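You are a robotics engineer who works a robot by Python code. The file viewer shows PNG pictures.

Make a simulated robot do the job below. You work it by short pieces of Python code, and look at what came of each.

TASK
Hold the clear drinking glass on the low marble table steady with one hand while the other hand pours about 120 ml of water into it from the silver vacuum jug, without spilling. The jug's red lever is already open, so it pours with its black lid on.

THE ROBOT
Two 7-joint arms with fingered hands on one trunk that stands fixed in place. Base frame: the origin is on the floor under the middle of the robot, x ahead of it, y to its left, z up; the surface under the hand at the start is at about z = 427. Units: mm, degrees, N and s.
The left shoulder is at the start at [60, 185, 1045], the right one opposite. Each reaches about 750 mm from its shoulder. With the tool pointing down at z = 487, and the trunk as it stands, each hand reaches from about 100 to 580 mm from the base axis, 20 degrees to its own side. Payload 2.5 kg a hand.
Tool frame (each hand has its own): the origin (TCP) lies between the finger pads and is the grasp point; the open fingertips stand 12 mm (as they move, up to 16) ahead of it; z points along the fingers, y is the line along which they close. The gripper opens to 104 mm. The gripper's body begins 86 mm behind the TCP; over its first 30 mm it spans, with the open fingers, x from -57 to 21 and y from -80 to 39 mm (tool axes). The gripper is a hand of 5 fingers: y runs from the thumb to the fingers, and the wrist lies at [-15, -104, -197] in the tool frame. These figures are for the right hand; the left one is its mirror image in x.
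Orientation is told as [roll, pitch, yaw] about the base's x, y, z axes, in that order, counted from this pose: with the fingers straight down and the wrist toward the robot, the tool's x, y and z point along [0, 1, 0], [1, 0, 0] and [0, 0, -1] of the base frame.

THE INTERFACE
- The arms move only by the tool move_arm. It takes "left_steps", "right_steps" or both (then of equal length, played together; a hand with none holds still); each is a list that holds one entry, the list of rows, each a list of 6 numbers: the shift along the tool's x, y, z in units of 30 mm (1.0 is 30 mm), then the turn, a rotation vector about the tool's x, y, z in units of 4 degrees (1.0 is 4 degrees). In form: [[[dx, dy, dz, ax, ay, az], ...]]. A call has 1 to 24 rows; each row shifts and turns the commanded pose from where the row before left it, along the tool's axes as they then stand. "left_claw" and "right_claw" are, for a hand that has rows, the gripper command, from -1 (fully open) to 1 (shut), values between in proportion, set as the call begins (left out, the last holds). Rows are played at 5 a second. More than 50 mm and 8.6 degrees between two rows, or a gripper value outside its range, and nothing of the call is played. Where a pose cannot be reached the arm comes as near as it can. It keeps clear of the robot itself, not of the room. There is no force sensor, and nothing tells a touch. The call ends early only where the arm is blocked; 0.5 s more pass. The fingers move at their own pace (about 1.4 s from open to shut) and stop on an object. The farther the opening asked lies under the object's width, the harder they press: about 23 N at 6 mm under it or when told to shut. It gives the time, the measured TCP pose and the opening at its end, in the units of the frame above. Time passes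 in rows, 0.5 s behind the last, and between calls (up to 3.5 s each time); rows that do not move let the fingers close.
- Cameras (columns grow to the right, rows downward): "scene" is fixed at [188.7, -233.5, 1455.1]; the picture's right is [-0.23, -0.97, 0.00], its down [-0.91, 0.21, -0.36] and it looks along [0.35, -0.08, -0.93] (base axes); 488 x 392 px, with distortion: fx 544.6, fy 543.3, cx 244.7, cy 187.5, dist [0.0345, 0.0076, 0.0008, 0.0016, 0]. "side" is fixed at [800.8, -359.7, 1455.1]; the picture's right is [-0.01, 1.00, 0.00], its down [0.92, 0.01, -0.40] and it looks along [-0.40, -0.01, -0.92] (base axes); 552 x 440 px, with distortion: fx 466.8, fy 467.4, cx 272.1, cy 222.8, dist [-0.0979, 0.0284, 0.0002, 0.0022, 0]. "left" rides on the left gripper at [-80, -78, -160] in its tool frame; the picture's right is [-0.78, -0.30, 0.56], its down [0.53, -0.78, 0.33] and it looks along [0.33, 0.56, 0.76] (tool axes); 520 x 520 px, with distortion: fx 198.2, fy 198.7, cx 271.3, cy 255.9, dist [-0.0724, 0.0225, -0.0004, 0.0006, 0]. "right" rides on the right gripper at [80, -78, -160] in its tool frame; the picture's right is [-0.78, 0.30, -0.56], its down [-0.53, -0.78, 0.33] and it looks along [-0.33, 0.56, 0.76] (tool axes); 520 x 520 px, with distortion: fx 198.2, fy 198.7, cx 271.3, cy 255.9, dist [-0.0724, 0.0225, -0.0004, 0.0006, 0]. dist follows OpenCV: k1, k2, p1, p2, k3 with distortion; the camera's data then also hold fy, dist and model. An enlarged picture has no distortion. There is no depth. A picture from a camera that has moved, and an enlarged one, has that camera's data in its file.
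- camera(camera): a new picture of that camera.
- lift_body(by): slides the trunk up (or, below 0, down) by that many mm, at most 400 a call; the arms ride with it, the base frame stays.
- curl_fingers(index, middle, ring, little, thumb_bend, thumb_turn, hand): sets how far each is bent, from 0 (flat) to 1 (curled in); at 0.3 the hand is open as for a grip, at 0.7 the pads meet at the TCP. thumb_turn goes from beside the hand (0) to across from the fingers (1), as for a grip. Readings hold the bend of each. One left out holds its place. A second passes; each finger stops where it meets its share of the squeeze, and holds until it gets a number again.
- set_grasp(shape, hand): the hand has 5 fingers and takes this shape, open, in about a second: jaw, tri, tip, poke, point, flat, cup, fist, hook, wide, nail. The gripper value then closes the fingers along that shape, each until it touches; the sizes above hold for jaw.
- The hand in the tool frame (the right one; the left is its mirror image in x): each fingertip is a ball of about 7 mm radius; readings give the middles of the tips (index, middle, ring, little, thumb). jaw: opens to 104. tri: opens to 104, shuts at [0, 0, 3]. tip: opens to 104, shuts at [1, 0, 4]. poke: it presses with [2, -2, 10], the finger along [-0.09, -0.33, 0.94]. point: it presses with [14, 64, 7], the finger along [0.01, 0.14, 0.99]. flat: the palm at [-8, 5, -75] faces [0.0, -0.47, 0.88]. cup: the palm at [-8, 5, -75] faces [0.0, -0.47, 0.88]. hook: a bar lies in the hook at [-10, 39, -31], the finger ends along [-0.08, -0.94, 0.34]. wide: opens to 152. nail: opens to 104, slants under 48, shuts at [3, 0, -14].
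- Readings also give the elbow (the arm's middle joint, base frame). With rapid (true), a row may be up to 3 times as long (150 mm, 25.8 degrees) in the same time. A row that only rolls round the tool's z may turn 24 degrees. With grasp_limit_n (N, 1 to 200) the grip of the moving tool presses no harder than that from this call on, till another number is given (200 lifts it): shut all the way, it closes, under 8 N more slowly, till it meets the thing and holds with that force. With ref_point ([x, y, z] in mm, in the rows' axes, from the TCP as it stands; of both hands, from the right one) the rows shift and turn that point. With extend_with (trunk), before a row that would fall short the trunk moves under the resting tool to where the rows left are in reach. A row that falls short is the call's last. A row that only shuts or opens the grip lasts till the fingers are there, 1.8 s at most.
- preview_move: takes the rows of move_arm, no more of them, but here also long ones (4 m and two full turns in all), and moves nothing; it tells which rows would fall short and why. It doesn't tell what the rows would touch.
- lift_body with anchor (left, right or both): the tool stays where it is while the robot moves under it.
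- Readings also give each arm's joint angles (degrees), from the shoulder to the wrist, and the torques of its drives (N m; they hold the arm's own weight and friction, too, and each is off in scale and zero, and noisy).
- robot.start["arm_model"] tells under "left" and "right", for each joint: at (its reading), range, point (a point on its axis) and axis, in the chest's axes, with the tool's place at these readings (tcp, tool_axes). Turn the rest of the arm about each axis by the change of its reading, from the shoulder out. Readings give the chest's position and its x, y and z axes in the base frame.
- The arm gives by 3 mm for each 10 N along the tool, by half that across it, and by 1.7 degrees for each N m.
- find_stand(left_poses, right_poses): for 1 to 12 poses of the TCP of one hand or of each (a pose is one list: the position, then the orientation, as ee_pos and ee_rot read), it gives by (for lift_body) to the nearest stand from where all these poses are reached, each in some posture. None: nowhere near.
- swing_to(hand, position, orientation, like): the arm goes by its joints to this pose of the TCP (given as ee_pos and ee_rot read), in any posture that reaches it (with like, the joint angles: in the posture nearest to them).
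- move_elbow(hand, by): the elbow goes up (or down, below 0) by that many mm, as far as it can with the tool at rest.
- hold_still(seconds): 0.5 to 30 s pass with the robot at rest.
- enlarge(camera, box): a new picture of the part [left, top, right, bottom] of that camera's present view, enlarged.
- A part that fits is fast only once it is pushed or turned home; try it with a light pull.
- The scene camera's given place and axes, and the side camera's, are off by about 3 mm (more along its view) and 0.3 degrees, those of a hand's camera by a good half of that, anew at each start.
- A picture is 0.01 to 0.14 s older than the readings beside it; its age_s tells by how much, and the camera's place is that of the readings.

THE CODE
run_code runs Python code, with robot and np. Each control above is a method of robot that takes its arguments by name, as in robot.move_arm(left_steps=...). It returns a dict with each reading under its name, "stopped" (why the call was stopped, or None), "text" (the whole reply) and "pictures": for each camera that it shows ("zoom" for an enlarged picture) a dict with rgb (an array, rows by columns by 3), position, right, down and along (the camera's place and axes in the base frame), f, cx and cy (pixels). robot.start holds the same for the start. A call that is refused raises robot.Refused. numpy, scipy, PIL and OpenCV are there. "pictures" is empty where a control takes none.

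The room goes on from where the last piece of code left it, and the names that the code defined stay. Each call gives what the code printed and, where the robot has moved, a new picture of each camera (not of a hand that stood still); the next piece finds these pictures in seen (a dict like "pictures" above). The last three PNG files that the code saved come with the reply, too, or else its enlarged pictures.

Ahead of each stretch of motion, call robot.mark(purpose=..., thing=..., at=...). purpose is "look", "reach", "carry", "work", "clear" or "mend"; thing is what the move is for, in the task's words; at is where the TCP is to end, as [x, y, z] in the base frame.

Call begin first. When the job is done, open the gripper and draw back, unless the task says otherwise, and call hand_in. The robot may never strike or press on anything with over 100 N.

Request:
begin()

```text
The code runs in /workdir/runs/start0.
t: 0.0
left_ee_pos: [321.9, -21.8, 752.1]
left_ee_rot: [0.1, 0.1, 0.0]
left_gripper_width: 103.7
left_shape: jaw
left_bend: [0.3, 0.3, 0.3, 0.3, 0.3, 0.97]
left_fingertips: [[-5.7, 57.6, 2.6], [11.2, 58.4, 4.5], [28.5, 60.4, 0.2], [43.3, 57.4, -19.1], [0.3, -59.0, 1.7]]
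left_joint angles: [4.0, -6.0, -49.6, 128.7, -29.5, -107.4, 33.5]
left_joint torques: [4.18, -5.33, -0.43, 5.43, -0.31, 0.93, 0.01]
left_elbow: [91.9, 142.3, 779.4]
right_ee_pos: [296.7, -449.7, 797.0]
right_ee_rot: [0.0, 0.1, 0.0]
right_gripper_width: 103.8
right_shape: jaw
right_bend: [0.3, 0.3, 0.3, 0.3, 0.3, 0.97]
right_fingertips: [[6.2, 58.2, 3.1], [-11.3, 58.9, 4.6], [-28.3, 59.2, 0.2], [-43.3, 57.3, -19.0], [0.5, -58.8, 2.2]]
right_joint angles: [-46.4, 50.4, 60.5, 116.4, 74.6, -70.3, -9.5]
right_joint torques: [1.77, 5.15, 5.43, 1.05, 0.22, 0.7, -0.05]
right_elbow: [-47.1, -404.5, 926.5]
trunk travel left (down, up): [-600.0, 250.0]
chest position: [1.6, -2.1, 1045.4]
chest axes: [[1.0, 0.0, -0.0014], [0.0, 1.0, 0.0024], [0.0014, -0.0024, 1.0]]
at 0 s; pictures: scene, right, left, side
```

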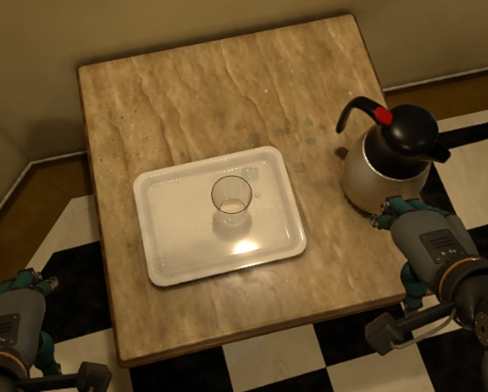

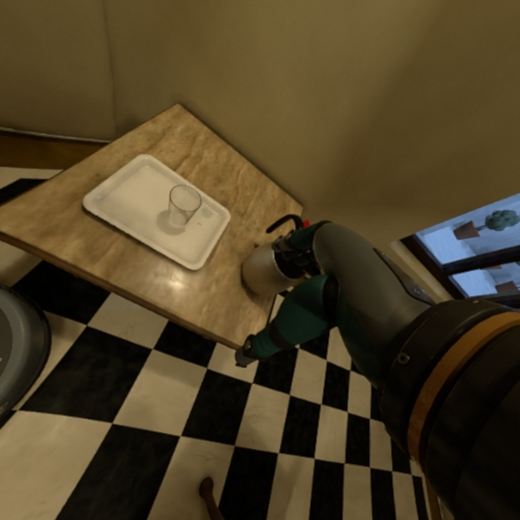

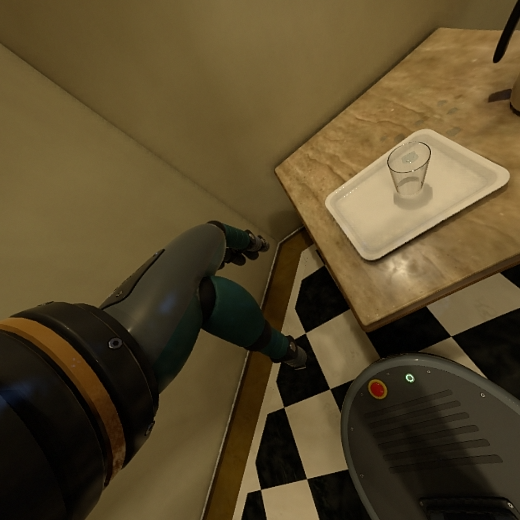

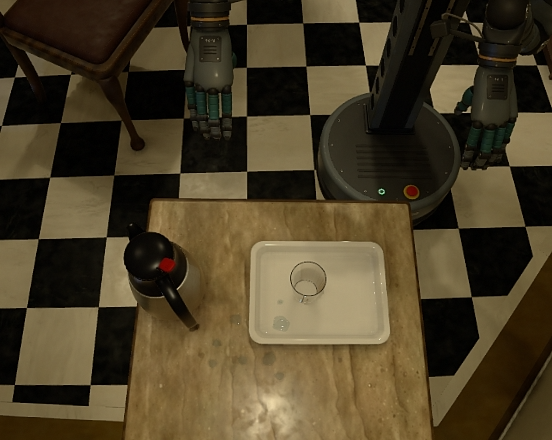

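```python
import json
print(robot.start.keys())
print(robot.start["arm_model"])
for k,v in robot.start["pictures"].items():
    print(k,{a:b for a,b in v.items() if a!='rgb'})
z1=robot.enlarge(camera="scene",box=[320,80,470,230])
z2=robot.enlarge(camera="side",box=[105,215,225,345])
z3=robot.enlarge(camera="right",box=[225,195,345,315])
print({a:b for a,b in z1["pictures"]["zoom"].items() if a!='rgb'})
```

```text
dict_keys(['stopped', 'text', 't', 'left_ee_pos', 'left_ee_rot', 'left_gripper_width', 'left_shape', 'left_bend', 'left_fingertips', 'left_joint angles', 'left_joint torques', 'left_elbow', 'right_ee_pos', 'right_ee_rot', 'right_gripper_width', 'right_shape', 'right_bend', 'right_fingertips', 'right_joint angles', 'right_joint torques', 'right_elbow', 'trunk travel left (down, up)', 'chest position', 'chest axes', 'pictures', 'arm_model'])
{'left': {'at': [4.04, -5.99, -49.59, 128.75, -29.55, -107.37, 33.45], 'range': [[-66.0, 170.0], [-23.0, 147.0], [-147.0, 147.0], [2.0, 144.0], [-164.0, 164.0], [-115.0, 115.0], [-172.0, 172.0]], 'point': [[58.6, 127.3, -0.3], [58.6, 187.5, -0.4], [64.4, 178.8, -80.7], [90.7, 143.5, -265.6], [137.0, 89.7, -220.7], [215.9, -1.2, -95.8], [249.0, -1.3, -139.7]], 'axis': [[0.0, -1.0, 0.0024], [0.9974, 0.0002, 0.0718], [-0.0714, 0.1067, 0.9917], [-0.7644, -0.6446, 0.0143], [-0.4551, 0.5237, -0.7202], [-0.4397, -0.8355, -0.3296], [-0.6032, 0.0028, 0.7976]], 'slides': [False, False, False, False, False, False, False], 'tcp': [320.6, -16.8, -292.9], 'tool_axes': [[0.0, 1.0, -0.0035], [1.0, 0.0, 0.0017], [0.0017, -0.0035, -1.0]]}, 'right': {'at': [-46.41, 50.44, 60.49, 116.39, 74.62, -70.3, -9.46], 'range': [[-66.0, 170.0], [-23.0, 147.0], [-147.0, 147.0], [2.0, 144.0], [-164.0, 164.0], [-115.0, 115.0], [-172.0, 172.0]], 'point': [[58.6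, -122.3, 0.3], [58.6, -182.5, 0.5], [21.3, -245.1, -35.0], [-49.3, -402.0, -115.6], [26.8, -433.3, -98.7], [190.5, -459.9, -48.1], [223.7, -460.1, -92.0]], 'axis': [[0.0, -1.0, 0.0024], [-0.6905, 0.0017, 0.7234], [-0.4608, -0.7719, -0.438], [-0.3263, -0.3116, 0.8924], [0.9442, -0.1533, 0.2917], [-0.1308, -0.9868, -0.0952], [0.603, -0.003, -0.7977]], 'slides': [False, False, False, False, False, False, False], 'tcp': [295.3, -445.6, -245.3], 'tool_axes': [[-0.0003, 1.0, -0.004], [1.0, 0.0003, 0.0015], [0.0015, -0.004, -1.0]]}}
scene {'position': array([ 188.7, -233.5, 1455.1]), 'right': array([-0.2289, -0.9735,  0.    ]), 'down': array([-0.9077,  0.2134, -0.3614]), 'along': array([ 0.3518, -0.0827, -0.9324]), 'f': 544.6, 'cx': 244.7, 'cy': 187.5, 'fy': 543.3, 'dist': array([0.0345, 0.0076, 0.0008, 0.0016, 0.    ]), 'model': 'radial', 'age_s': 0.071}
right {'position': array([ 219.9, -369.5,  955.9]), 'right': array([ 0.2956, -0.7759,  0.5574]), 'down': array([-0.777 , -0.5346, -0.3321]), 'along': array([ 0.5557, -0.3349, -0.7609]), 'f': 198.2, 'cx': 271.3, 'cy': 255.9, 'fy': 198.7, 'dist': array([-0.0724,  0.0225, -0.0004,  0.0006,  0.    ]), 'model': 'radial', 'age_s': 0.022}
left {'position': array([ 244.1, -100.4,  911.3]), 'right': array([-0.2972, -0.775 , -0.5576]), 'down': array([-0.7775,  0.5355, -0.3298]), 'along': array([ 0.5542,  0.3356, -0.7618]), 'f': 198.2, 'cx': 271.3, 'cy': 255.9, 'fy': 198.7, 'dist': array([-0.0724,  0.0225, -0.0004,  0.0006,  0.    ]), 'model': 'radial', 'age_s': 0.046}
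side {'position': array([ 800.8, -359.7, 1455.1]), 'right': array([-0.0137,  0.9999,  0.    ]), 'down': array([ 0.9172,  0.0126, -0.3982]), 'along': array([-0.3981, -0.0055, -0.9173]), 'f': 466.8, 'cx': 272.1, 'cy': 222.8, 'fy': 467.4, 'dist': array([-0.0979,  0.0284,  0.0002,  0.0022,  0.    ]), 'model': 'radial', 'age_s': 0.084}
{'position': array([ 188.7, -233.5, 1455.1]), 'right': array([-0.2289, -0.9735,  0.    ]), 'down': array([-0.9077,  0.2134, -0.3614]), 'along': array([ 0.3518, -0.0827, -0.9324]), 'f': 1421.6, 'cx': -145.8, 'cy': 280.7, 'age_s': 0.071}
at 0 s; pictures: 002_zoom.png, 003_zoom.png, 004_zoom.png
```

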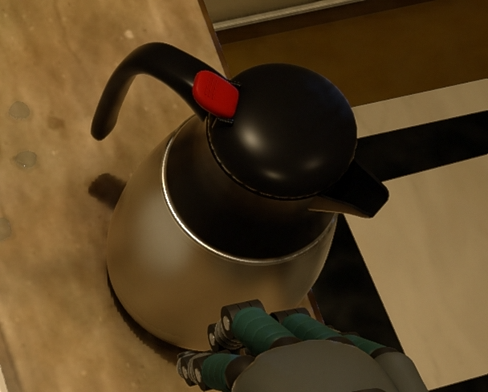

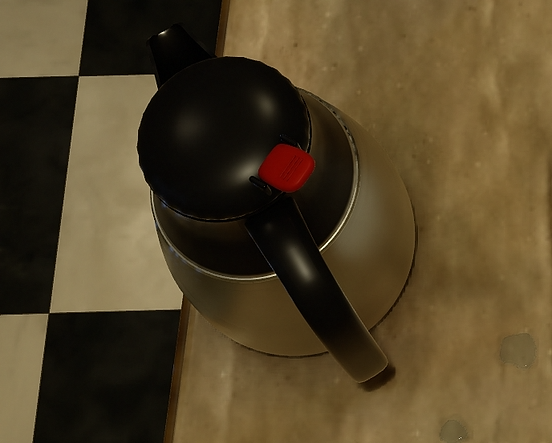

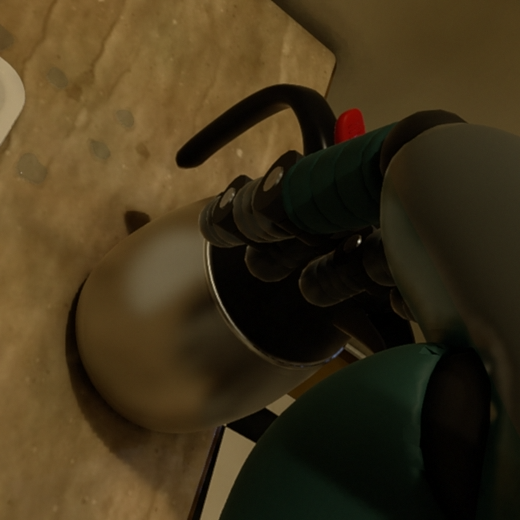

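```python
import cv2, pickle
from PIL import Image
Z={}
Z['js']=z1["pictures"]["zoom"];Z['jd']=z2["pictures"]["zoom"];Z['jr']=z3["pictures"]["zoom"]
Z['gs']=robot.enlarge(camera="scene",box=[191,165,273,235])["pictures"]["zoom"]
Z['gd']=robot.enlarge(camera="side",box=[262,245,354,320])["pictures"]["zoom"]
Z['gl']=robot.enlarge(camera="left",box=[367,128,453,214])["pictures"]["zoom"]
for k,v in Z.items(): print(k,v['rgb'].shape,{a:b for a,b in v.items() if a!='rgb'})
```

```text
js (392, 488, 3) {'position': array([ 188.7, -233.5, 1455.1]), 'right': array([-0.2289, -0.9735,  0.    ]), 'down': array([-0.9077,  0.2134, -0.3614]), 'along': array([ 0.3518, -0.0827, -0.9324]), 'f': 1421.6, 'cx': -145.8, 'cy': 280.7, 'age_s': 0.071}
jd (443, 552, 3) {'position': array([ 800.8, -359.7, 1455.1]), 'right': array([-0.0137,  0.9999,  0.    ]), 'down': array([ 0.9172,  0.0126, -0.3982]), 'along': array([-0.3981, -0.0055, -0.9173]), 'f': 1560.3, 'cx': 640.2, 'cy': 26.4, 'age_s': 0.084}
jr (520, 520, 3) {'position': array([ 219.9, -369.5,  955.9]), 'right': array([ 0.2956, -0.7759,  0.5574]), 'down': array([-0.777 , -0.5346, -0.3321]), 'along': array([ 0.5557, -0.3349, -0.7609]), 'f': 847.6, 'cx': 200.0, 'cy': 263.7, 'age_s': 0.022}
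gs (392, 488, 3) {'position': array([ 188.7, -233.5, 1455.1]), 'right': array([-0.2289, -0.9735,  0.    ]), 'down': array([-0.9077,  0.2134, -0.3614]), 'along': array([ 0.3518, -0.0827, -0.9324]), 'f': 3041.9, 'cx': 314.9, 'cy': 125.9, 'age_s': 0.071}
gd (443, 552, 3) {'position': array([ 800.8, -359.7, 1455.1]), 'right': array([-0.0137,  0.9999,  0.    ]), 'down': array([ 0.9172,  0.0126, -0.3982]), 'along': array([-0.3981, -0.0055, -0.9173]), 'f': 2736.3, 'cx': 64.3, 'cy': -129.9, 'age_s': 0.084}
gl (520, 520, 3) {'position': array([ 244.1, -100.4,  911.3]), 'right': array([-0.2972, -0.775 , -0.5576]), 'down': array([-0.7775,  0.5355, -0.3298]), 'along': array([ 0.5542,  0.3356, -0.7618]), 'f': 1087.3, 'cx': -534.7, 'cy': 746.8, 'age_s': 0.046}
at 0 s; pictures: 005_zoom.png, 006_zoom.png, 007_zoom.png
```

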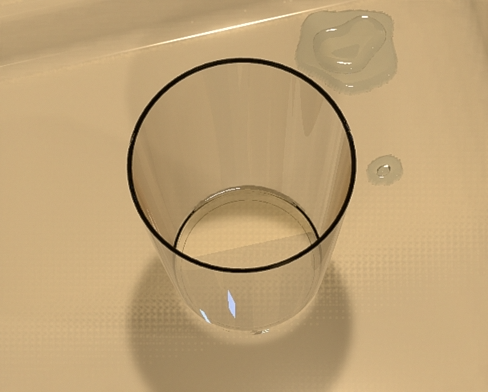

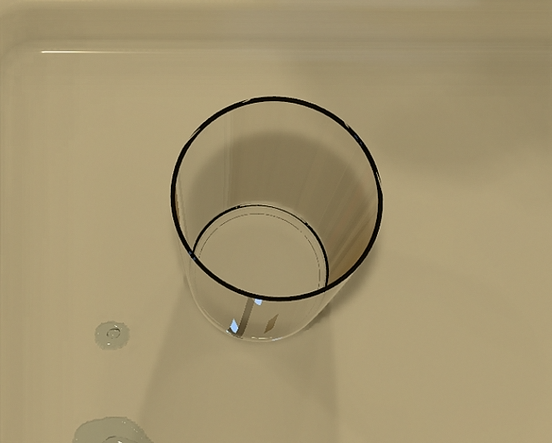

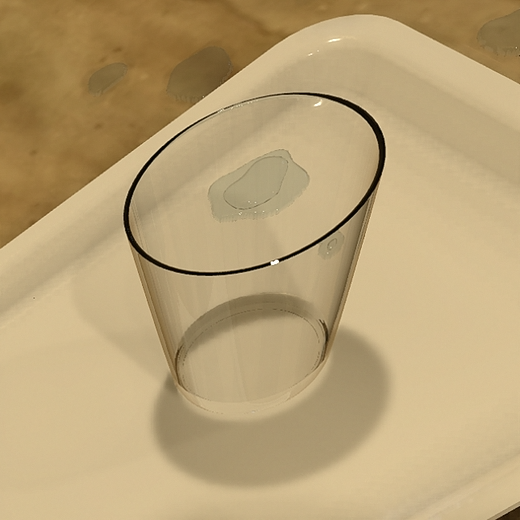

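```python
from scipy.optimize import least_squares
from scipy.spatial.transform import Rotation as Rot
def camR(c):
    return np.array([c['right'],c['down'],c['along']],float)
def proj(c,P):
    P=np.atleast_2d(np.array(P,float)); q=(P-np.array(c['position']))@camR(c).T
    x=q[:,0]/q[:,2];y=q[:,1]/q[:,2]
    if 'dist' in c:
        k1,k2,p1,p2,k3=c['dist'];r2=x*x+y*y;g=1+k1*r2+k2*r2*r2+k3*r2**3
        x,y=x*g+2*p1*x*y+p2*(r2+2*x*x),y*g+p1*(r2+2*y*y)+2*p2*x*y
    return np.c_[c['f']*x+c['cx'],c.get('fy',c['f'])*y+c['cy']]
def ray(c,uv):
    if 'dist' in c:
        K=np.array([[c['f'],0,c['cx']],[0,c['fy'],c['cy']],[0,0,1]])
        x,y=cv2.undistortPointsIter(np.array([[uv]],float),K,np.array(c['dist']),None,None,(3,100,1e-9))[0,0] if hasattr(cv2,'undistortPointsIter') else cv2.undistortPoints(np.array([[uv]],float),K,np.array(c['dist']))[0,0]
    else:
        x=(uv[0]-c['cx'])/c['f'];y=(uv[1]-c['cy'])/c['f']
    d=np.linalg.solve(camR(c),np.array([x,y,1]));return np.array(c['position'],float),d/np.linalg.norm(d)
def onz(c,uv,z):
    o,d=ray(c,uv);return o+d*(z-o[2])/d[2]
def tri(*obs):
    A=np.zeros((3,3));b=np.zeros(3);rs=[ray(c,uv) for c,uv in obs]
    for o,d in rs:
        M=np.eye(3)-np.outer(d,d);A+=M;b+=M@o
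    p=np.linalg.solve(A,b)
    return p,[round(float(np.linalg.norm(np.cross(p-o,d))),1) for o,d in rs]
np.set_printoptions(precision=1,suppress=True,linewidth=160)
S0=robot.start['pictures']
def fitcirc(obs,x0):
    def res(x):
        r=[]
        for c,pts in obs:
            for uv in pts:
                p=onz(c,uv,x[2]); r.append(np.hypot(p[0]-x[0],p[1]-x[1])-x[3])
        return r
    s=least_squares(res,x0,loss='soft_l1');return s.x,np.std(s.fun)
def dark(c,th,box):
    g=c['rgb'].astype(float).mean(2);m=g<th
    v,u=np.nonzero(m);k=(u>box[0])&(u<box[2])&(v>box[1])&(v<box[3]);return np.c_[u[k],v[k]]
rim={'gs':[(242,60),(129,165),(354,160),(243,270),(160,92),(322,91),(165,240),(320,240)],
     'gd':[(274,98),(172,200),(381,202),(278,299),(200,130),(348,126),(205,270),(350,270)],
     'gl':[(305,94),(383,150),(275,262),(205,274),(127,220),(160,150),(230,106),(350,214)]}
for ks in (['gs','gd'],['gs','gl'],['gd','gl'],['gs','gd','gl']):
    print(ks,fitcirc([(Z[k],rim[k]) for k in ks],[500,-300,520,35]))
bot={'gs':[(244,187),(176,245),(318,235),(200,203),(295,203)],'gd':[(255,206),(193,255),(328,275),(300,222),(215,220)],'gl':[(177,365),(329,330),(260,296),(205,320),(305,302)]}
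print(fitcirc([(Z[k],bot[k]) for k in bot],[500,-300,450,25]))
print('drop',tri((Z['gs'],(384,170)),(Z['gd'],(113,333)),(Z['gl'],(332,245))))
# table corners
print(tri((S0['scene'],(119,362)),(S0['side'],(409,204)),(S0['left'],(366,328))))
for uv in [(79,68),(353,14),(119,362),(404,293)]: print(onz(S0['scene'],uv,427))
for uv in [(151,201),(409,204),(124,438),(432,438)]: print(onz(S0['side'],uv,427))
print('tray')
for uv in [(251,242),(383,242),(390,343),(249,344)]: print(onz(S0['side'],uv,445))
print('jug')
print('lever',tri((Z['js'],(216,95)),(Z['jd'],(287,168))))
print('htip',tri((Z['js'],(98,137)),(Z['jd'],(374,375)),(Z['jr'],(181,161))))
print('spout',tri((Z['js'],(381,204)),(Z['jd'],(164,32))))
ring={'js':[(165,170),(175,215),(210,248),(260,262),(305,250),(330,225),(178,130)],'jd':[(356,170),(345,115),(345,222),(320,252),(240,276),(185,255),(157,220)],'jr':[(208,250),(225,310),(265,352),(300,366),(335,356)]}
print('ring',fitcirc([(Z[k],ring[k]) for k in ring],[450,-500,600,55]))
lid={'js':[(208,135),(225,172),(285,198),(335,178),(356,135)],'jd':[(139,150),(160,200),(215,220),(312,130),(290,78)]}
print('lid',fitcirc([(Z[k],lid[k]) for k in lid],[450,-500,650,45]))
```

```text
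['gs', 'gd'] (array([ 526.4, -289.4,  540.9,   36. ]), np.float64(0.4807540892630069))
['gs', 'gl'] (array([ 528.7, -290. ,  532.8,   36.5]), np.float64(0.8473363113932514))
['gd', 'gl'] (array([ 525.1, -289.4,  536.4,   36.2]), np.float64(0.3448109238588974))
['gs', 'gd', 'gl'] (array([ 525.6, -289.3,  536.6,   36.2]), np.float64(1.1177489001671))
(array([ 526.7, -289.5,  438.8,   26.7]), np.float64(1.1977087833950355))
drop (array([ 550.4, -343.2,  434. ]), [1.7, 2.3, 2.8])
(array([298.1, -30.9, 425.8]), [4.1, 1.7, 5.7])
[936.1 -33.7 427. ]
[ 937.  -664.7  427. ]
[301.1 -28.3 427. ]
[ 301.6 -566.4  427. ]
[ 300. -666.  427.]
[299.5 -29.8 427. ]
[ 839.8 -664.1  427. ]
[830.4 -32.1 427. ]
tray
[ 411.5 -414.   445. ]
[ 407.5 -107.   445. ]
[ 639.4 -109.4  445. ]
[ 644.5 -411.3  445. ]
jug
lever (array([ 548.3, -546.4,  682.7]), [0.2, 0.2])
htip (array([ 619.6, -524.4,  500.1]), [1.8, 0.3, 2.1])
spout (array([ 463.3, -628.3,  661.8]), [0.4, 0.4])
ring (array([-554244.7,  141017. ,     530.9,  572555.3]), np.float64(32.830602277031076))
lid (array([ 524.9, -585.9,  662.5,   46.3]), np.float64(0.7719406016515116))
at 0 s; pictures: none, as the robot has not moved
```

```python
print('ring',fitcirc([(Z[k],ring[k]) for k in ring],[525,-586,610,60]))
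base={'js':[(107,265),(118,305),(145,335),(175,352)],'jd':[(416,240),(408,280),(385,318),(300,355),(250,349)],'jr':[(76,320),(82,360),(110,405),(160,432),(90,270)]}
print('base',fitcirc([(Z[k],base[k]) for k in base],[525,-586,450,80]))
Z['hs']=robot.enlarge(camera="scene",box=[325,85,407,151])["pictures"]["zoom"]
Z['hd']=robot.enlarge(camera="side",box=[130,250,226,340])["pictures"]["zoom"]
Z['hl']=robot.enlarge(camera="left",box=[420,0,520,130])["pictures"]["zoom"]
```

```text
ring (array([ 523.2, -587. ,  589. ,   59.6]), np.float64(1.5127925818567205))
base (array([ 522.6, -587.8,  446.5,   75.6]), np.float64(1.27700350892624))
at 0 s; pictures: 008_zoom.png, 009_zoom.png, 010_zoom.png
```

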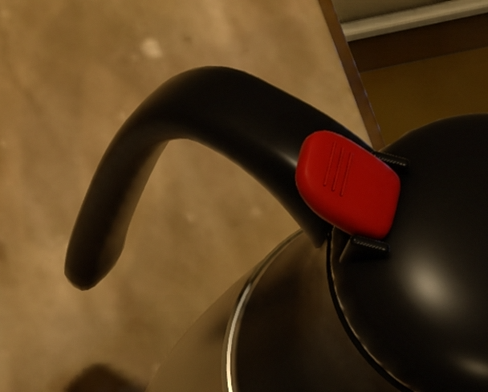

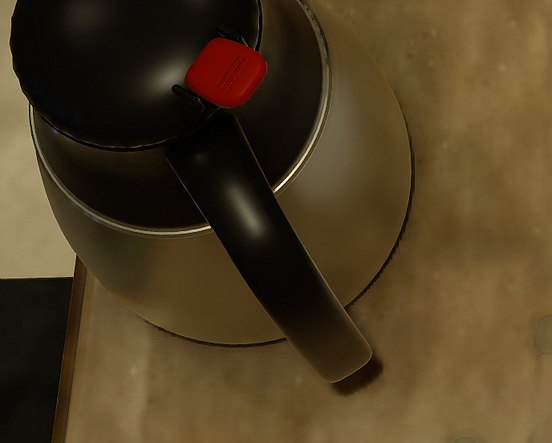

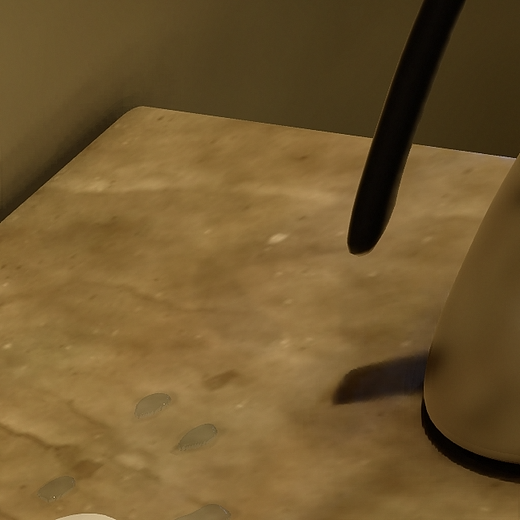

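```python
Z['ss']=robot.enlarge(camera="scene",box=[385,110,467,176])["pictures"]["zoom"]
Z['sd']=robot.enlarge(camera="side",box=[100,212,192,286])["pictures"]["zoom"]
Z['hr']=robot.enlarge(camera="right",box=[245,195,331,281])["pictures"]["zoom"]
```

```text
at 0 s; pictures: 011_zoom.png, 012_zoom.png, 013_zoom.png
```

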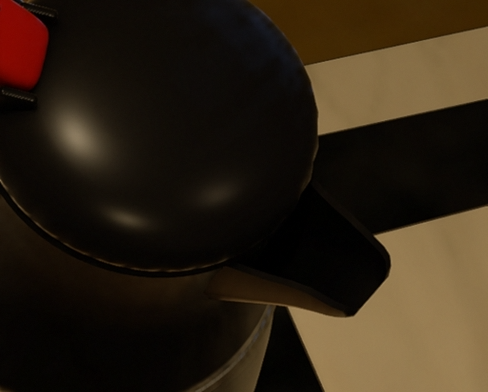

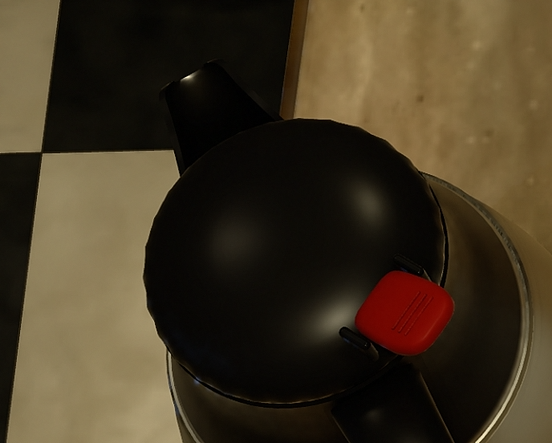

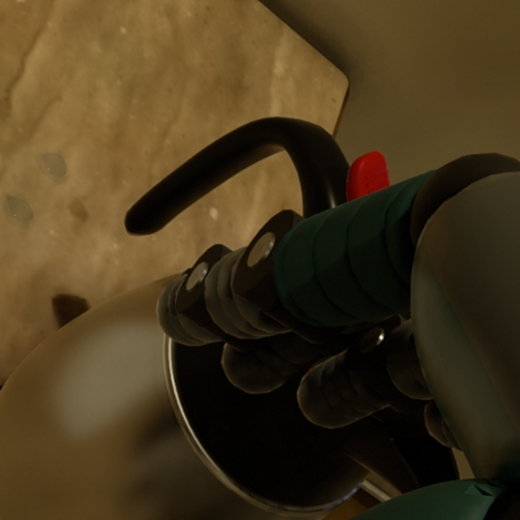

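```python
JA=np.array([523.3,-587.0,0]); 
print('spout corners',tri((Z['ss'],(350,316)),(Z['sd'],(216,60))),tri((Z['ss'],(390,261)),(Z['sd'],(160,92))))
print('htip',tri((Z['hs'],(81,287)),(Z['hd'],(352,372)),(Z['hr'],(130,228)),(Z['hl'],(358,251))))
ang=np.radians(33.5); hd=np.array([np.cos(ang),np.sin(ang),0]); hn=np.array([-hd[1],hd[0],0])
def onplane(c,uv,off=0):
    o,d=ray(c,uv);t=((JA+hn*off-o)@hn)/(d@hn);p=o+t*d;return np.array([(p-JA)@hd,p[2]])
for nm,k,pts in [('hs outer','hs',[(370,146),(300,100),(250,75),(210,67),(170,80),(130,117),(100,165),(75,225),(65,270),(80,289)]),
  ('hs inner','hs',[(320,245),(270,190),(220,152),(180,139),(160,155),(140,195),(122,250),(100,282)]),
  ('hr outer','hr',[(346,165),(320,130),(275,118),(230,135),(180,168),(126,215)]),
  ('hr inner','hr',[(303,215),(298,175),(284,150),(250,165),(200,200),(150,232)]),
  ('hl outer','hl',[(424,0),(395,75),(370,150),(348,235)]),('hl inner','hl',[(464,0),(430,90),(405,165),(380,240)])]:
    print(nm,[tuple(np.round(onplane(Z[k],p),0).tolist()) for p in pts])
def jloc(p): p=np.array(p)-JA; return np.array([p@hd,p@hn,p[2]])
for uv,z in [((166,148),650),((234,113),650),((215,236),640),((273,195),640),((262,310),630),((315,270),630),((331,383),520),((372,355),520)]:
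    print(uv,jloc(onz(Z['hd'],uv,z)))
```

```text
spout corners (array([ 456.9, -621. ,  659.6]), [0.2, 0.2]) (array([ 469.1, -636.6,  661.5]), [0.3, 0.3])
htip (array([ 619. , -524.4,  499.8]), [2.4, 0.7, 2.5, 1.9])
hs outer [(49.0, 672.0), (72.0, 669.0), (89.0, 663.0), (101.0, 654.0), (111.0, 635.0), (119.0, 604.0), (123.0, 569.0), (125.0, 528.0), (123.0, 498.0), (116.0, 494.0)]
hs inner [(49.0, 613.0), (70.0, 620.0), (88.0, 620.0), (101.0, 612.0), (106.0, 597.0), (107.0, 570.0), (107.0, 534.0), (110.0, 507.0)]
hr outer [(69.0, 654.0), (90.0, 645.0), (109.0, 621.0), (117.0, 590.0), (121.0, 551.0), (119.0, 500.0)]
hr inner [(60.0, 624.0), (78.0, 626.0), (93.0, 622.0), (97.0, 599.0), (99.0, 560.0), (101.0, 518.0)]
hl outer [(118.0, 595.0), (121.0, 572.0), (122.0, 546.0), (120.0, 511.0)]
hl inner [(107.0, 590.0), (108.0, 563.0), (108.0, 536.0), (108.0, 505.0)]
(166, 148) [ 43.6 -13.  650. ]
(234, 113) [ 45.2  14.4 650. ]
(215, 236) [ 79.5 -13.7 640. ]
(273, 195) [ 77.3  11.6 640. ]
(262, 310) [110.2 -12.6 630. ]
(315, 270) [107.6  10.9 630. ]
(331, 383) [119.4  -9.4 520. ]
(372, 355) [118.4  10.4 520. ]
at 0 s; pictures: none, as the robot has not moved
```

```python
Z['rh']=robot.enlarge(camera="side",box=[130,0,290,150])["pictures"]["zoom"]
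Z['lh']=robot.enlarge(camera="side",box=[392,0,552,180])["pictures"]["zoom"]
Z['rs']=robot.enlarge(camera="scene",box=[300,190,488,392])["pictures"]["zoom"]
R0=np.array([[0,1,0],[1,0,0],[0,0,-1]],float).T
def Rtool(rpy): return Rot.from_euler('xyz',rpy,degrees=True).as_matrix()@R0
def rpy_of(R): return Rot.from_matrix(R@R0.T).as_euler('xyz',degrees=True)
st=robot.start
def tool_plane(c,uv,p,R,x):
    o,d=ray(c,uv);o=R.T@(o-p);d=R.T@d;return o+d*(x-o[0])/d[0]
pr=np.array(st['right_ee_pos']);Rr=Rtool(st['right_ee_rot'])
for uv in [(262,248),(197,274),(170,315),(420,230)]:
    print(uv,[tool_plane(Z['hr'],uv,pr,Rr,x) for x in (8,15,19)])
print(proj(Z['hr'],pr+np.array(st['right_fingertips'])@Rr.T))
```

```text
(262, 248) [array([  8. ,  60. , -18.4]), array([ 15. ,  46.8, -32. ]), array([ 19. ,  39.2, -39.8])]
(197, 274) [array([ 8. , 65.8,  3.9]), array([ 15. ,  52. , -11.9]), array([ 19. ,  44. , -20.9])]
(170, 315) [array([ 8. , 57.8,  8.9]), array([15. , 44.7, -7.3]), array([ 19. ,  37.3, -16.6])]
(420, 230) [array([  8. ,  38.9, -61.5]), array([ 15. ,  27.7, -70.9]), array([ 19. ,  21.2, -76.3])]
[[195.5 307.4]
 [260.9 357.2]
 [339.7 394.9]
 [464.5 412.6]
 [ -9.6 979.4]]
at 0 s; pictures: 014_zoom.png, 015_zoom.png, 016_zoom.png
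```

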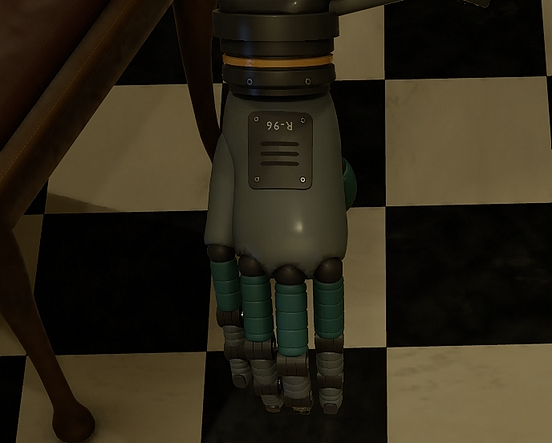

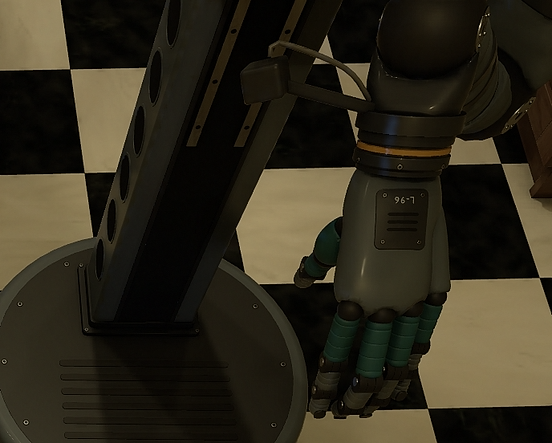

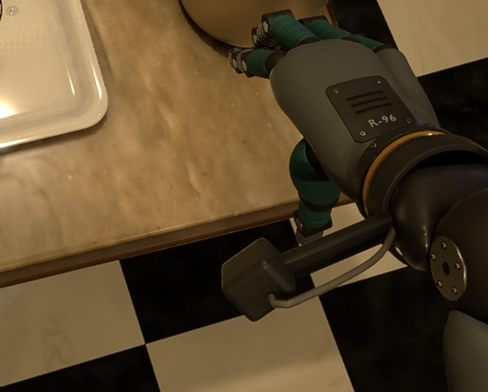

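```python
def ttool(P): return Rr.T@(np.array(P)-pr)
# side view: knuckle centres, plane x= finger x
for nm,uv,x in [('iMCP',(328,270),8),('iPIP',(328,345),7),('iDIP',(329,380),6.5),('itip',(329,403),6),('mMCP',(288,277),-10),('mPIP',(292,363),-10),('rMCP',(252,268),-27),('lMCP',(221,255),-43)]:
    o,d=ray(Z['rh'],uv);o=Rr.T@(o-pr);d=Rr.T@d
    print(nm,[o+d*(y-o[1])/d[1] for y in (15,30,45,60)])
print(tri((Z['rh'],(328,270)),(Z['hr'],(440,225))))
for a,b in [((328,270),(440,225)),((329,346),(275,270)),((329,380),(215,287))]:
    p,e=tri((Z['rh'],a),(Z['hr'],b));print(ttool(p),e)
print([ttool(pr+Rr@np.array(t)) for t in st['right_fingertips']], proj(Z['rh'],pr+np.array(st['right_fingertips'])@Rr.T))
AM=st['arm_model']
def fk(side,q,chest):
    m=AM[side];R=np.eye(3);t=np.zeros(3);pts=[];axs=[]
    for i in range(7):
        a=np.array(m['axis'][i]);a=a/np.linalg.norm(a);p=np.array(m['point'][i])
        pts.append(R@p+t+chest);axs.append(R@a)
        Ri=Rot.from_rotvec(a*np.radians(q[i]-m['at'][i])).as_matrix()
        t=R@(p-Ri@p)+t;R=R@Ri
    return R@np.array(m['tcp'])+t+chest,R@np.array(m['tool_axes']).T,np.array(pts),np.array(axs)
ch0=np.array(st['chest position'])
for s in ('left','right'):
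    p,R,pts,ax=fk(s,st[s+'_joint angles'],ch0);print(p,R,pts)
    print(np.linalg.norm(pts[3]-pts[1]),np.linalg.norm(pts[5]-pts[3]))
    q=np.array(st[s+'_joint angles'],float)
    for e in (2,10,20,30,40):
        q[3]=e;pts=fk(s,q,ch0)[2];print(e,np.linalg.norm(pts[5]-pts[1]))
```

```text
iMCP [array([ 10.1,  15. , -63.6]), array([ 12.6,  30. , -81.9]), array([  15.1,   45. , -100.2]), array([  17.5,   60. , -118.5])]
iPIP [array([ 3.8, 15. ,  5.9]), array([  6.5,  30. , -14.5]), array([  9.1,  45. , -35. ]), array([ 11.8,  60. , -55.4])]
iDIP [array([ 1.2, 15. , 42.6]), array([ 3.9, 30. , 21. ]), array([ 6.6, 45. , -0.5]), array([  9.3,  60. , -22.1])]
itip [array([-1.2, 15. , 68.4]), array([ 1.6, 30. , 46.1]), array([ 4.4, 45. , 23.7]), array([ 7.2, 60. ,  1.3])]
mMCP [array([-13.1,  15. , -57.2]), array([ -9.9,  30. , -75.7]), array([ -6.8,  45. , -94.2]), array([  -3.6,   60. , -112.7])]
mPIP [array([-20.4,  15. ,  24.8]), array([-17. ,  30. ,   3.8]), array([-13.6,  45. , -17.2]), array([-10.2,  60. , -38.2])]
rMCP [array([-32.5,  15. , -64.5]), array([-28.7,  30. , -82.8]), array([ -25. ,   45. , -101.1]), array([ -21.2,   60. , -119.4])]
lMCP [array([-48.2,  15. , -75.2]), array([-43.9,  30. , -93.1]), array([ -39.7,   45. , -111.1]), array([ -35.4,   60. , -129. ])]
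(array([ 322.5, -436.2,  872.3]), [1.8, 1.8])
[ 13.5  25.7 -75.3] [1.8, 1.8]
[ 10.5  44.3 -32.4] [1.1, 1.1]
[  9.2  52.8 -11. ] [1.3, 1.3]
[array([ 6.2, 58.2,  3.1]), array([-11.3,  58.9,   4.6]), array([-28.3,  59.2,   0.2]), array([-43.3,  57.3, -19. ]), array([  0.5, -58.8,   2.2])] [[327.7 402.1]
 [298.5 404.2]
 [269.1 400.1]
 [239.1 378.2]
 [328.4 244.6]]
[321.8 -19.1 752. ] [[-0.  1. -0.]
 [ 1.  0. -0.]
 [-0. -0. -1.]] [[  60.2  125.2 1045.1]
 [  60.2  185.4 1045. ]
 [  65.9  176.7  964.7]
 [  92.1  141.4  779.8]
 [ 138.5   87.5  824.6]
 [ 217.5   -3.5  949.4]
 [ 250.5   -3.6  905.4]]
270.7350183700275 255.82253140337178
2 525.6489449445904
10 526.5255151538473
20 524.0175324270102
30 517.5247275186541
40 507.0966397920218
[ 296.8 -447.8  800.1] [[-0.  1.  0.]
 [ 1.  0. -0.]
 [-0.  0. -1.]] [[  60.2 -124.4 1045.7]
 [  60.2 -184.6 1045.9]
 [  22.9 -247.2 1010.4]
 [ -47.8 -404.   929.7]
 [  28.3 -435.3  946.6]
 [ 192.  -462.   997.2]
 [ 225.2 -462.2  953.4]]
270.74318084132557 255.75906547307434
2 525.5941471476747
10 526.4701392820074
20 523.9618417693167
30 517.4691777381553
40 507.0416867098564
at 0 s; pictures: none, as the robot has not moved
```

```python
print('wall base side',[onz(S0['side'],uv,0) for uv in [(551,258),(500,345),(440,432),(551,345),(500,420)]])
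print('wall base scene',[onz(S0['scene'],uv,0) for uv in [(0,205),(28,163),(85,152),(390,90),(487,68)]])
print('wall base left',[onz(S0['left'],uv,0) for uv in [(205,515),(245,375),(279,243),(303,228)]])
print('chair leg',onz(S0['side'],(137,145),0),onz(S0['side'],(40,95),0),'seat',[onz(S0['side'],uv,450) for uv in [(108,75),(170,0),(0,30)]])
w=pr+Rr@np.array([-15,-104+0.6*75,-197+0.8*75]); c=Z['rh']; print('ring dia',122*((w-c['position'])@c['along'])/c['f'])
pl=np.array(st['left_ee_pos']);w=pl+R0@np.array([15,-104,-197]); c=Z['lh']; print('wrist dia',118*((w-c['position'])@c['along'])/c['f'])
def uz(a): a=np.radians(a);return np.array([np.cos(a),np.sin(a),0.])
UP=np.array([0,0,1.])
def rot(ax,deg): return Rot.from_rotvec(np.array(ax,float)/np.linalg.norm(ax)*np.radians(deg)).as_matrix()
def Rside(side,za):
    z=uz(za);x=UP if side=='right' else -UP
    return np.c_[x,np.cross(z,x),z]
def ik(side,p,R,chest,q0,w=0.002):
    lo,hi=np.array(AM[side]['range']).T
    def res(q):
        pp,RR,_,_=fk(side,q,chest)
        return np.r_[pp-p,Rot.from_matrix(RR@R.T).as_rotvec()*300,w*(q-q0)]
    s=least_squares(res,np.clip(q0,lo+2.1,hi-2.1),bounds=(lo+2,hi-2),max_nfev=80)
    return s.x,np.linalg.norm(s.fun[:6])
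HP=JA+hd*113.5   # handle centre line
def grasp_pose(beta=118,hy=4.5,hz=-59,ztcp=598,pitch=0,back=0):
    R=Rside('right',-146.5+beta)
    piv=HP+UP*(ztcp+6)
    p=piv-R@np.array([6,hy,hz])+hn*back
    Q=rot(hd,pitch)
    return piv+Q@(p-piv),Q@R
qr=np.array(st['right_joint angles'])
for zs in (620,680,740):
    for beta in (115,120,125):
        p,R=grasp_pose(beta,pitch=3)
        q,e=ik('right',p,R,np.array([1.6,-2.1,zs]),np.array([60,30,40,50,0,-30,0.]))
        pts=fk('right',q,np.array([1.6,-2.1,zs]))[2]
        print(zs,beta,p,q,round(e,1),'wrist',pts[5],'elbow',pts[3])
for beta in (115,120,125,130):
    p,R=grasp_pose(beta,pitch=3)
    print(beta,robot.find_stand(right_poses=[list(p)+list(rpy_of(R))])['text'])
```

```text
wall base side [array([286.1, 577.9,   0. ]), array([575.2, 348.6,   0. ]), array([826.5, 129.2,   0. ]), array([576.5, 515.4,  -0. ]), array([795.6, 313.9,  -0. ])]
wall base scene [array([844.1, 320.2,   0. ]), array([956.5, 232.8,   0. ]), array([954.1,  68. ,  -0. ]), array([ 948.8, -869.6,    0. ]), array([  953.9, -1184.2,     0. ])]
wall base left [array([-126.5, 1107.6,    0. ]), array([363.3, 690.2,   0. ]), array([953.5, 223.3,   0. ]), array([941.7,  53.4,   0. ])]
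chair leg [-138.3 -874.5   -0. ] [ -375.4 -1306.9     0. ] seat [array([ -79.1, -831.3,  450. ]), array([-374.7, -689.7,  450. ]), array([ -262.7, -1203.7,   450. ])]
ring dia 65.07683851004913
wrist dia 75.68672405764966
620 115 [ 670.4 -551.   595.3] [85.5 15.1 75.8  8.8 18.2 44.8 -0.9] 0.2 wrist [ 556.3 -358.4  592. ] elbow [ 315.4 -273.8  605.8]
620 120 [ 672.5 -546.3  595.5] [83.2  5.1 78.4 32.3 22.2 27.2 -8.1] 0.0 wrist [ 542.3 -364.4  592.1] elbow [ 326.  -227.9  593.2]
620 125 [ 674.3 -541.5  595.6] [84.6  1.7 85.1 41.4 16.4 15.8 -8.6] 0.0 wrist [ 528.7 -371.5  592.2] elbow [ 328.5 -212.6  597.3]
680 115 [ 670.4 -551.   595.3] [78.7 15.1 76.2  8.7 14.3 44.3  7.9] 6.1 wrist [ 549.7 -357.6  593.4] elbow [ 311.9 -273.6  635.7]
680 120 [ 672.5 -546.3  595.5] [75.6  9.4 71.  23.5 23.3 32.   3.8] 0.0 wrist [ 542.3 -364.4  592.1] elbow [ 316.9 -247.3  621.6]
680 125 [ 674.3 -541.5  595.6] [74.8  4.7 75.9 35.5 20.2 19.5  2.1] 0.0 wrist [ 528.8 -371.5  592.2] elbow [ 319.6 -226.1  615.2]
740 115 [ 670.4 -551.   595.3] [72.  14.9 72.1  8.7 15.7 43.8 15.5] 17.9 wrist [ 537.4 -355.9  598.7] elbow [ 305.6 -272.7  667.6]
740 120 [ 672.5 -546.3  595.5] [71.2 15.8 68.8  8.7 16.7 39.2 17.6] 8.3 wrist [ 533.8 -363.1  595.4] elbow [ 303.7 -276.4  665.8]
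740 125 [ 674.3 -541.5  595.6] [68.9 14.6 63.3 14.4 21.6 31.5 18.3] 0.0 wrist [ 528.8 -371.5  592.2] elbow [ 303.2 -269.9  657.1]
115 by: None
120 by: None
125 by: None
130 by: -400.0
at 0 s; pictures: scene, side
```

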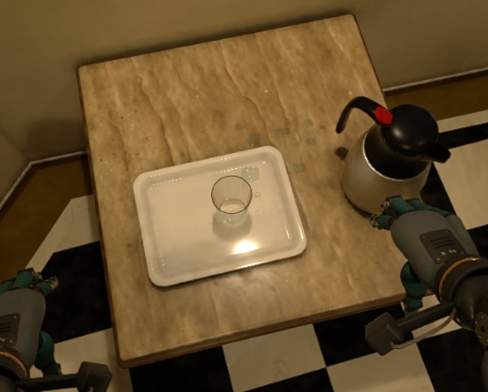

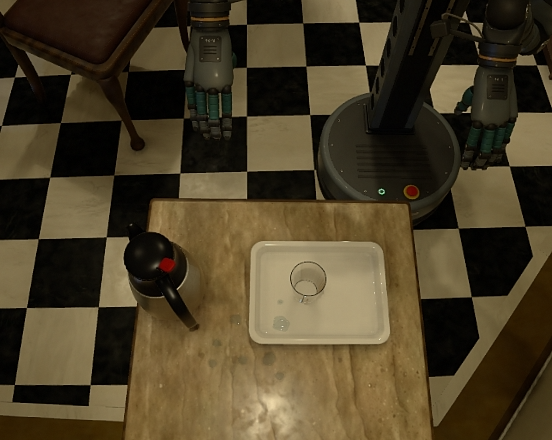

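```python
from scipy.spatial.transform import Slerp
def rows_from(p0,R0_,poses):
    rows=[];p=np.array(p0,float);R=R0_
    for pp,RR in poses:
        rows.append([float(v) for v in np.r_[R.T@(pp-p)/30,np.degrees(Rot.from_matrix(R.T@RR).as_rotvec())/4]]);p,R=np.array(pp,float),RR
    return rows
for beta in (124,126,128,129):
    p,R=grasp_pose(beta,pitch=3)
    print(beta,robot.find_stand(right_poses=[list(p)+list(rpy_of(R))])['text'])
for beta in (112,116,120,124,128):
    pre=grasp_pose(beta,pitch=20,back=110);g=grasp_pose(beta,pitch=3)
    rows=rows_from(pr,Rr,[(pre[0]+UP*400,pre[1]),(g[0]+UP*400,g[1])])
    r=robot.preview_move(right_steps=[rows]);print(beta,r['text'])
print(r.keys())
```

```text
124 by: None
126 by: None
128 by: None
129 by: -400.0
112 right hand would fall short: row 2 (row 2: joint 7 at its end (1 is at the shoulder); short by 11.0 mm and 2.0 degrees; no clear posture reaches the last pose from here; with extend_with the robot looks for a place from which the rows are in reach)
right fingertips at the last pose, as now bent (base frame): [[638.0, -602.0, 1001.0], [638.0, -603.0, 984.0], [634.0, -600.0, 967.0], [619.0, -587.0, 953.0], [704.0, -505.0, 997.0]]
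116 every row is in reach
right fingertips at the last pose, as now bent (base frame): [[644.0, -600.0, 1001.0], [644.0, -601.0, 984.0], [640.0, -598.0, 967.0], [624.0, -586.0, 953.0], [702.0, -499.0, 998.0]]
120 every row is in reach
right fingertips at the last pose, as now bent (base frame): [[649.0, -598.0, 1001.0], [649.0, -599.0, 984.0], [645.0, -597.0, 967.0], [629.0, -586.0, 953.0], [700.0, -493.0, 998.0]]
124 every row is in reach
right fingertips at the last pose, as now bent (base frame): [[654.0, -596.0, 1001.0], [654.0, -597.0, 984.0], [650.0, -594.0, 967.0], [633.0, -585.0, 953.0], [698.0, -487.0, 998.0]]
128 every row is in reach
right fingertips at the last pose, as now bent (base frame): [[659.0, -593.0, 1001.0], [660.0, -594.0, 984.0], [655.0, -592.0, 967.0], [637.0, -583.0, 953.0], [695.0, -482.0, 999.0]]
dict_keys(['stopped', 'text', 'every row is in reach', 'right fingertips at the last pose, as now bent (base frame)', 'pictures'])
at 0 s; pictures: scene, side
```

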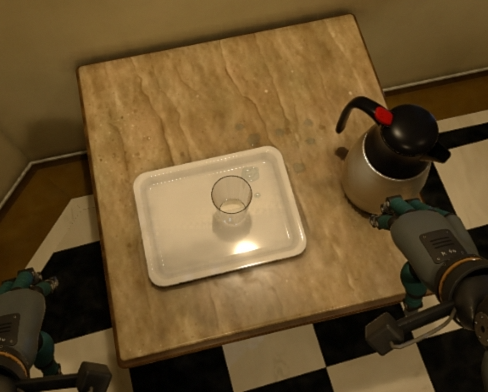

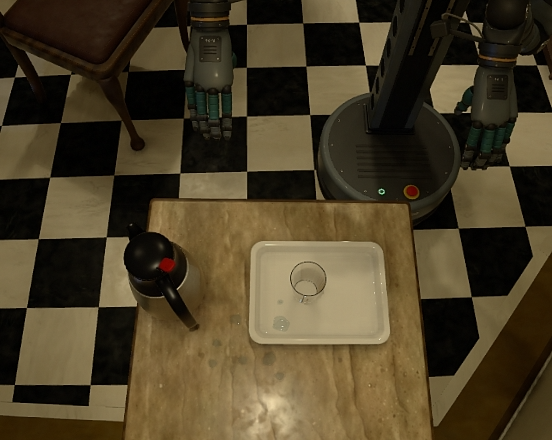

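```python
GL=np.array([526.,-289.4,0])
chH=np.array([1.6,-2.1,1045.4]);chL=chH-UP*400
def swivel_solutions(side,p,R,chest,n=60,seed=0):
    rg=np.random.default_rng(seed);lo,hi=np.array(AM[side]['range']).T;out=[]
    for i in range(n):
        q0=rg.uniform(lo*0.7,hi*0.7);q,e=ik(side,p,R,chest,q0)
        if e<1: out.append(q)
    return out
pre=grasp_pose(120,pitch=20,back=125)
print(pre[0],rpy_of(pre[1]))
for j3 in (-40,-10,20):
    q,e=ik('right',pre[0]+UP*175,pre[1],chH,np.array([30,20,j3,70,100,40,0.]),w=0.02)
    print('ready',q,round(e,1),fk('right',q,chH)[2][3])
    zs=[fk('right',qr+(q-qr)*t,chH)[0] for t in np.linspace(0,1,7)];print(np.array(zs).T)
# pour poses
def jugR(psi,theta): # jug frame: x = spout direction, z up
    return rot(UP,psi)@rot([0,1,0],theta)
g=grasp_pose(120);RJ0=jugR(213.5,0);PJ0=JA+UP*427
T_R=RJ0.T@g[1];T_p=RJ0.T@(g[0]-PJ0)
LIP=np.array([73.,0,661-427])
def tool_for(psi,theta,lip):
    RJ=jugR(psi,theta);pj=np.array(lip)-RJ@LIP
    return pj+RJ@T_p,RJ@T_R
for psi in (-15,0,10):
    for th,zl in ((0,690),(45,610),(70,550),(90,550)):
        p,R=tool_for(psi,th,GL-uz(psi)*17+UP*zl)
        q,e=ik('right',p,R,chL,np.array([40,70,-40,90,20,-80,0.]),w=0.02)
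        pts=fk('right',q,chL)[2];print(psi,th,p,q,round(e,1),'elb',pts[3],'wr',pts[5])
```

```text
[ 605.2 -444.5  624.4] [  72.5    9.8 -118. ]
ready [ 35.   18.   -9.6  64.1 135.2  69.1 -19.3] 0.0 [ 224.5 -265.2  846.4]
[[ 296.8  388.5  459.3  508.8  548.2  582.8  605.2]
 [-447.8 -434.6 -452.  -485.8 -506.6 -492.6 -444.5]
 [ 800.1  823.7  861.2  877.4  860.1  825.   799.4]]
ready [ 34.6   9.7   4.3  64.1 124.2  62.3 -25.5] 0.0 [ 227.9 -231.9  838.7]
[[ 296.8  381.4  445.   488.4  525.9  567.1  605.2]
 [-447.8 -449.4 -476.5 -513.2 -531.7 -509.6 -444.5]
 [ 800.1  825.   860.   874.   856.2  822.2  799.4]]
ready [ 36.2   1.5  18.   64.1 113.2  54.6 -30.4] 0.0 [ 235.2 -198.4  839.8]
[[ 296.8  374.3  429.9  467.2  503.8  552.1  605.2]
 [-447.8 -463.7 -499.8 -538.7 -553.8 -523.8 -444.5]
 [ 800.1  827.3  859.8  870.   849.8  816.7  799.4]]
-15 0 [ 309.8 -180.9  627. ] [  5.1  31.7  38.3 120.7 120.1 -86.7  50.8] 0.0 elb [  96.  -337.4  425.3] wr [ 259.9 -398.5  611.9]
-15 45 [ 329.  -186.   720.9] [ 17.3  49.1  32.5 118.2 126.7 -81.6 106.9] 0.0 elb [ 126.4 -396.2  490.5] wr [ 266.5 -400.3  704.5]
-15 70 [ 392.4 -203.   735.1] [ 28.   63.8  10.7 102.9 136.9 -75.4 117.5] 0.0 elb [ 132.  -428.7  553.4] wr [ 323.6 -415.6  722.3]
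-15 90 [ 461.4 -221.5  769.9] [ 61.5  58.6 -15.3  79.9 134.5 -84.8 134.9] 0.0 elb [ 196.9 -412.5  594.2] wr [ 389.  -433.1  761.7]
0 0 [ 289.1 -240.6  627. ] [  10.7   42.    34.4  100.2  135.3 -101.9   41.3] 0.0 elb [ 112.3 -374.1  459.6] wr [ 297.2 -463.7  611.9]
0 45 [ 309.  -240.6  720.9] [ 20.5  58.8  25.4  97.9 145.  -96.   90.7] 0.0 elb [ 123.6 -420.2  528.5] wr [ 304.  -463.7  704.5]
0 70 [ 374.6 -240.6  735.1] [ 46.7  70.5 -14.   83.3 154.3 -93.  101.1] 0.0 elb [ 142.5 -437.6  595.6] wr [ 363.2 -463.7  722.3]
0 90 [ 446.  -240.6  769.9] [  73.2   49.4  -16.    58.2  134.2 -108.8  129.1] 0.0 elb [ 238.1 -386.   612.7] wr [ 430.9 -463.7  761.7]
10 0 [ 284.2 -282.4  627. ] [  17.3   51.1   23.9   83.8  144.2 -112.2   33.1] 0.0 elb [ 126.4 -400.1  496. ] wr [ 331.  -500.7  611.9]
10 45 [ 303.8 -279.   720.9] [  30.    73.6    0.7   81.5  161.5 -105.    72.6] 0.0 elb [ 115.5 -443.9  590.8] wr [ 337.7 -499.6  704.5]
10 70 [ 368.4 -267.6  735.1] [  60.2   62.4  -19.9   67.1  152.1 -111.4  101.4] 0.0 elb [ 183.2 -420.9  597.7] wr [ 395.9 -489.3  722.3]
10 90 [ 438.7 -255.2  769.9] [  93.7   55.6  -62.9   45.7  162.  -113.   111.9] 10.8 elb [ 226.2 -397.4  666.5] wr [ 453.  -471.6  758.5]
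at 0 s; pictures: none, as the robot has not moved
```

```python
def seg_rim_clear(a,b,rad):
    ts=np.linspace(0,1,60)[:,None];P=a+(b-a)*ts
    h=np.hypot(P[:,0]-GL[0],P[:,1]-GL[1]);return np.min(np.hypot(np.maximum(h-37,0),P[:,2]-538))-rad
for zs in (600,625,645):
  ch=np.array([1.6,-2.1,zs])
  for beta in (118,122):
    print('zs',zs,'beta',beta)
    for back,pitch in ((125,18),(80,14),(40,9),(0,4)):
        p,R=grasp_pose(beta,pitch=pitch,back=back)
        q,e=ik('right',p,R,ch,np.array([70,20,0,40,-60,-40,140.]),w=0.02)
        pts=fk('right',q,ch)[2]
        print('  ',back,pitch,q,round(e,1),'elb',pts[3],'wr',pts[5],'clear',round(seg_rim_clear(pts[3],pts[5],40),0),round(seg_rim_clear(pts[5],p+R@np.array([-15,-40,-110]),38),0))
```

```text
zs 600 beta 118
   125 18 [ 63.    5.8   9.9  76.2 -56.4 -79.7 117.5] 0.0 elb [ 308.3 -215.7  496.8] wr [ 483.9 -265.1  676.1] clear 66.0 72.0
   80 14 [ 62.9  10.7   9.7  66.2 -55.8 -70.1 125.9] 0.0 elb [ 304.9 -238.5  497.9] wr [ 505.6 -297.9  644.8] clear 37.0 58.0
   40 9 [ 65.1  15.5   7.4  52.9 -58.6 -60.1 137.4] 0.0 elb [ 304.  -259.7  509.8] wr [ 526.  -328.6  616.5] clear 16.0 40.0
   0 4 [ 74.6  20.7  -0.7  28.3 -66.2 -50.1 157.6] 0.0 elb [ 309.  -280.1  553.2] wr [ 547.8 -361.7  595. ] clear 14.0 31.0
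zs 600 beta 122
   125 18 [ 61.5   6.6  10.3  79.9 -51.5 -79.  114.6] 0.0 elb [ 305.1 -219.4  490.4] wr [ 472.8 -270.4  676.6] clear 69.0 73.0
   80 14 [ 61.   11.4  10.3  70.2 -50.6 -68.7 122.2] 0.0 elb [ 300.7 -241.8  490.1] wr [ 494.5 -303.2  645.2] clear 40.0 59.0
   40 9 [ 62.7  15.9   8.8  57.8 -53.5 -57.9 132.5] 0.0 elb [ 299.2 -261.9  499.6] wr [ 514.9 -333.9  616.8] clear 20.0 41.0
   0 4 [ 69.9  21.    3.4  37.2 -61.5 -47.  149.7] 0.0 elb [ 303.4 -282.5  533.1] wr [ 536.7 -366.9  595.1] clear 15.0 32.0
zs 625 beta 118
   125 18 [ 59.1   5.6  10.3  77.6 -56.4 -78.3 119.5] 0.0 elb [ 300.7 -214.6  504.9] wr [ 483.9 -265.1  676.1] clear 70.0 72.0
   80 14 [ 59.4  10.6  10.   66.9 -56.1 -68.7 128.4] 0.0 elb [ 298.1 -237.8  507.8] wr [ 505.6 -297.9  644.8] clear 40.0 58.0
   40 9 [ 62.   15.5   7.5  53.  -59.4 -59.  140.5] 0.0 elb [ 298.7 -259.6  521.7] wr [ 526.  -328.6  616.5] clear 20.0 40.0
   0 4 [ 72.3  20.9  -1.7  27.2 -67.4 -49.5 162. ] 0.0 elb [ 306.8 -280.4  568.1] wr [ 547.8 -361.7  595. ] clear 17.0 31.0
zs 625 beta 122
   125 18 [ 57.5   6.3  10.7  81.2 -51.4 -77.4 116.7] 0.0 elb [ 296.9 -218.4  498.5] wr [ 472.8 -270.4  676.6] clear 73.0 73.0
   80 14 [ 57.4  11.2  10.7  71.  -51.  -67.1 124.7] 0.0 elb [ 293.4 -241.   500. ] wr [ 494.5 -303.2  645.2] clear 44.0 59.0
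   40 9 [ 59.5  15.9   9.   58.  -54.4 -56.5 135.6] 0.0 elb [ 293.3 -261.6  511.4] wr [ 514.9 -333.9  616.8] clear 23.0 41.0
   0 4 [ 67.3  21.1   2.7  36.5 -63.  -46.2 154. ] 0.0 elb [ 299.9 -283.   547.2] wr [ 536.7 -366.9  595.1] clear 18.0 32.0
zs 645 beta 118
   125 18 [ 56.1   5.4  10.6  78.3 -56.5 -77.  121.4] 0.0 elb [ 294.2 -213.8  512.4] wr [ 483.9 -265.1  676.1] clear 73.0 72.0
   80 14 [ 56.7  10.4  10.2  67.1 -56.6 -67.4 130.6] 0.0 elb [ 292.5 -237.3  516.9] wr [ 505.6 -297.9  644.8] clear 43.0 58.0
   40 9 [ 59.8  15.5   7.3  52.6 -60.2 -58.  143.4] 0.0 elb [ 294.5 -259.7  532.5] wr [ 526.  -328.6  616.5] clear 23.0 40.0
   0 4 [ 71.1  21.   -3.   24.9 -68.7 -48.9 166.4] 0.0 elb [ 305.6 -280.4  583.1] wr [ 547.8 -361.7  595. ] clear 20.0 31.0
zs 645 beta 122
   125 18 [ 54.4   6.2  11.   82.  -51.4 -75.9 118.5] 0.0 elb [ 289.8 -217.7  505.9] wr [ 472.8 -270.4  676.6] clear 76.0 73.0
   80 14 [ 54.7  11.1  10.9  71.2 -51.4 -65.7 126.9] 0.0 elb [ 287.3 -240.4  509.1] wr [ 494.5 -303.2  645.2] clear 47.0 59.0
   40 9 [ 57.2  15.8   9.   57.5 -55.4 -55.3 138.4] 0.0 elb [ 288.6 -261.4  522.1] wr [ 514.9 -333.9  616.8] clear 25.0 41.0
   0 4 [ 65.6  21.3   1.7  35.  -64.5 -45.6 158.2] 0.0 elb [ 297.5 -283.4  560.5] wr [ 536.7 -366.9  595.1] clear 21.0 32.0
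at 0 s; pictures: none, as the robot has not moved
```

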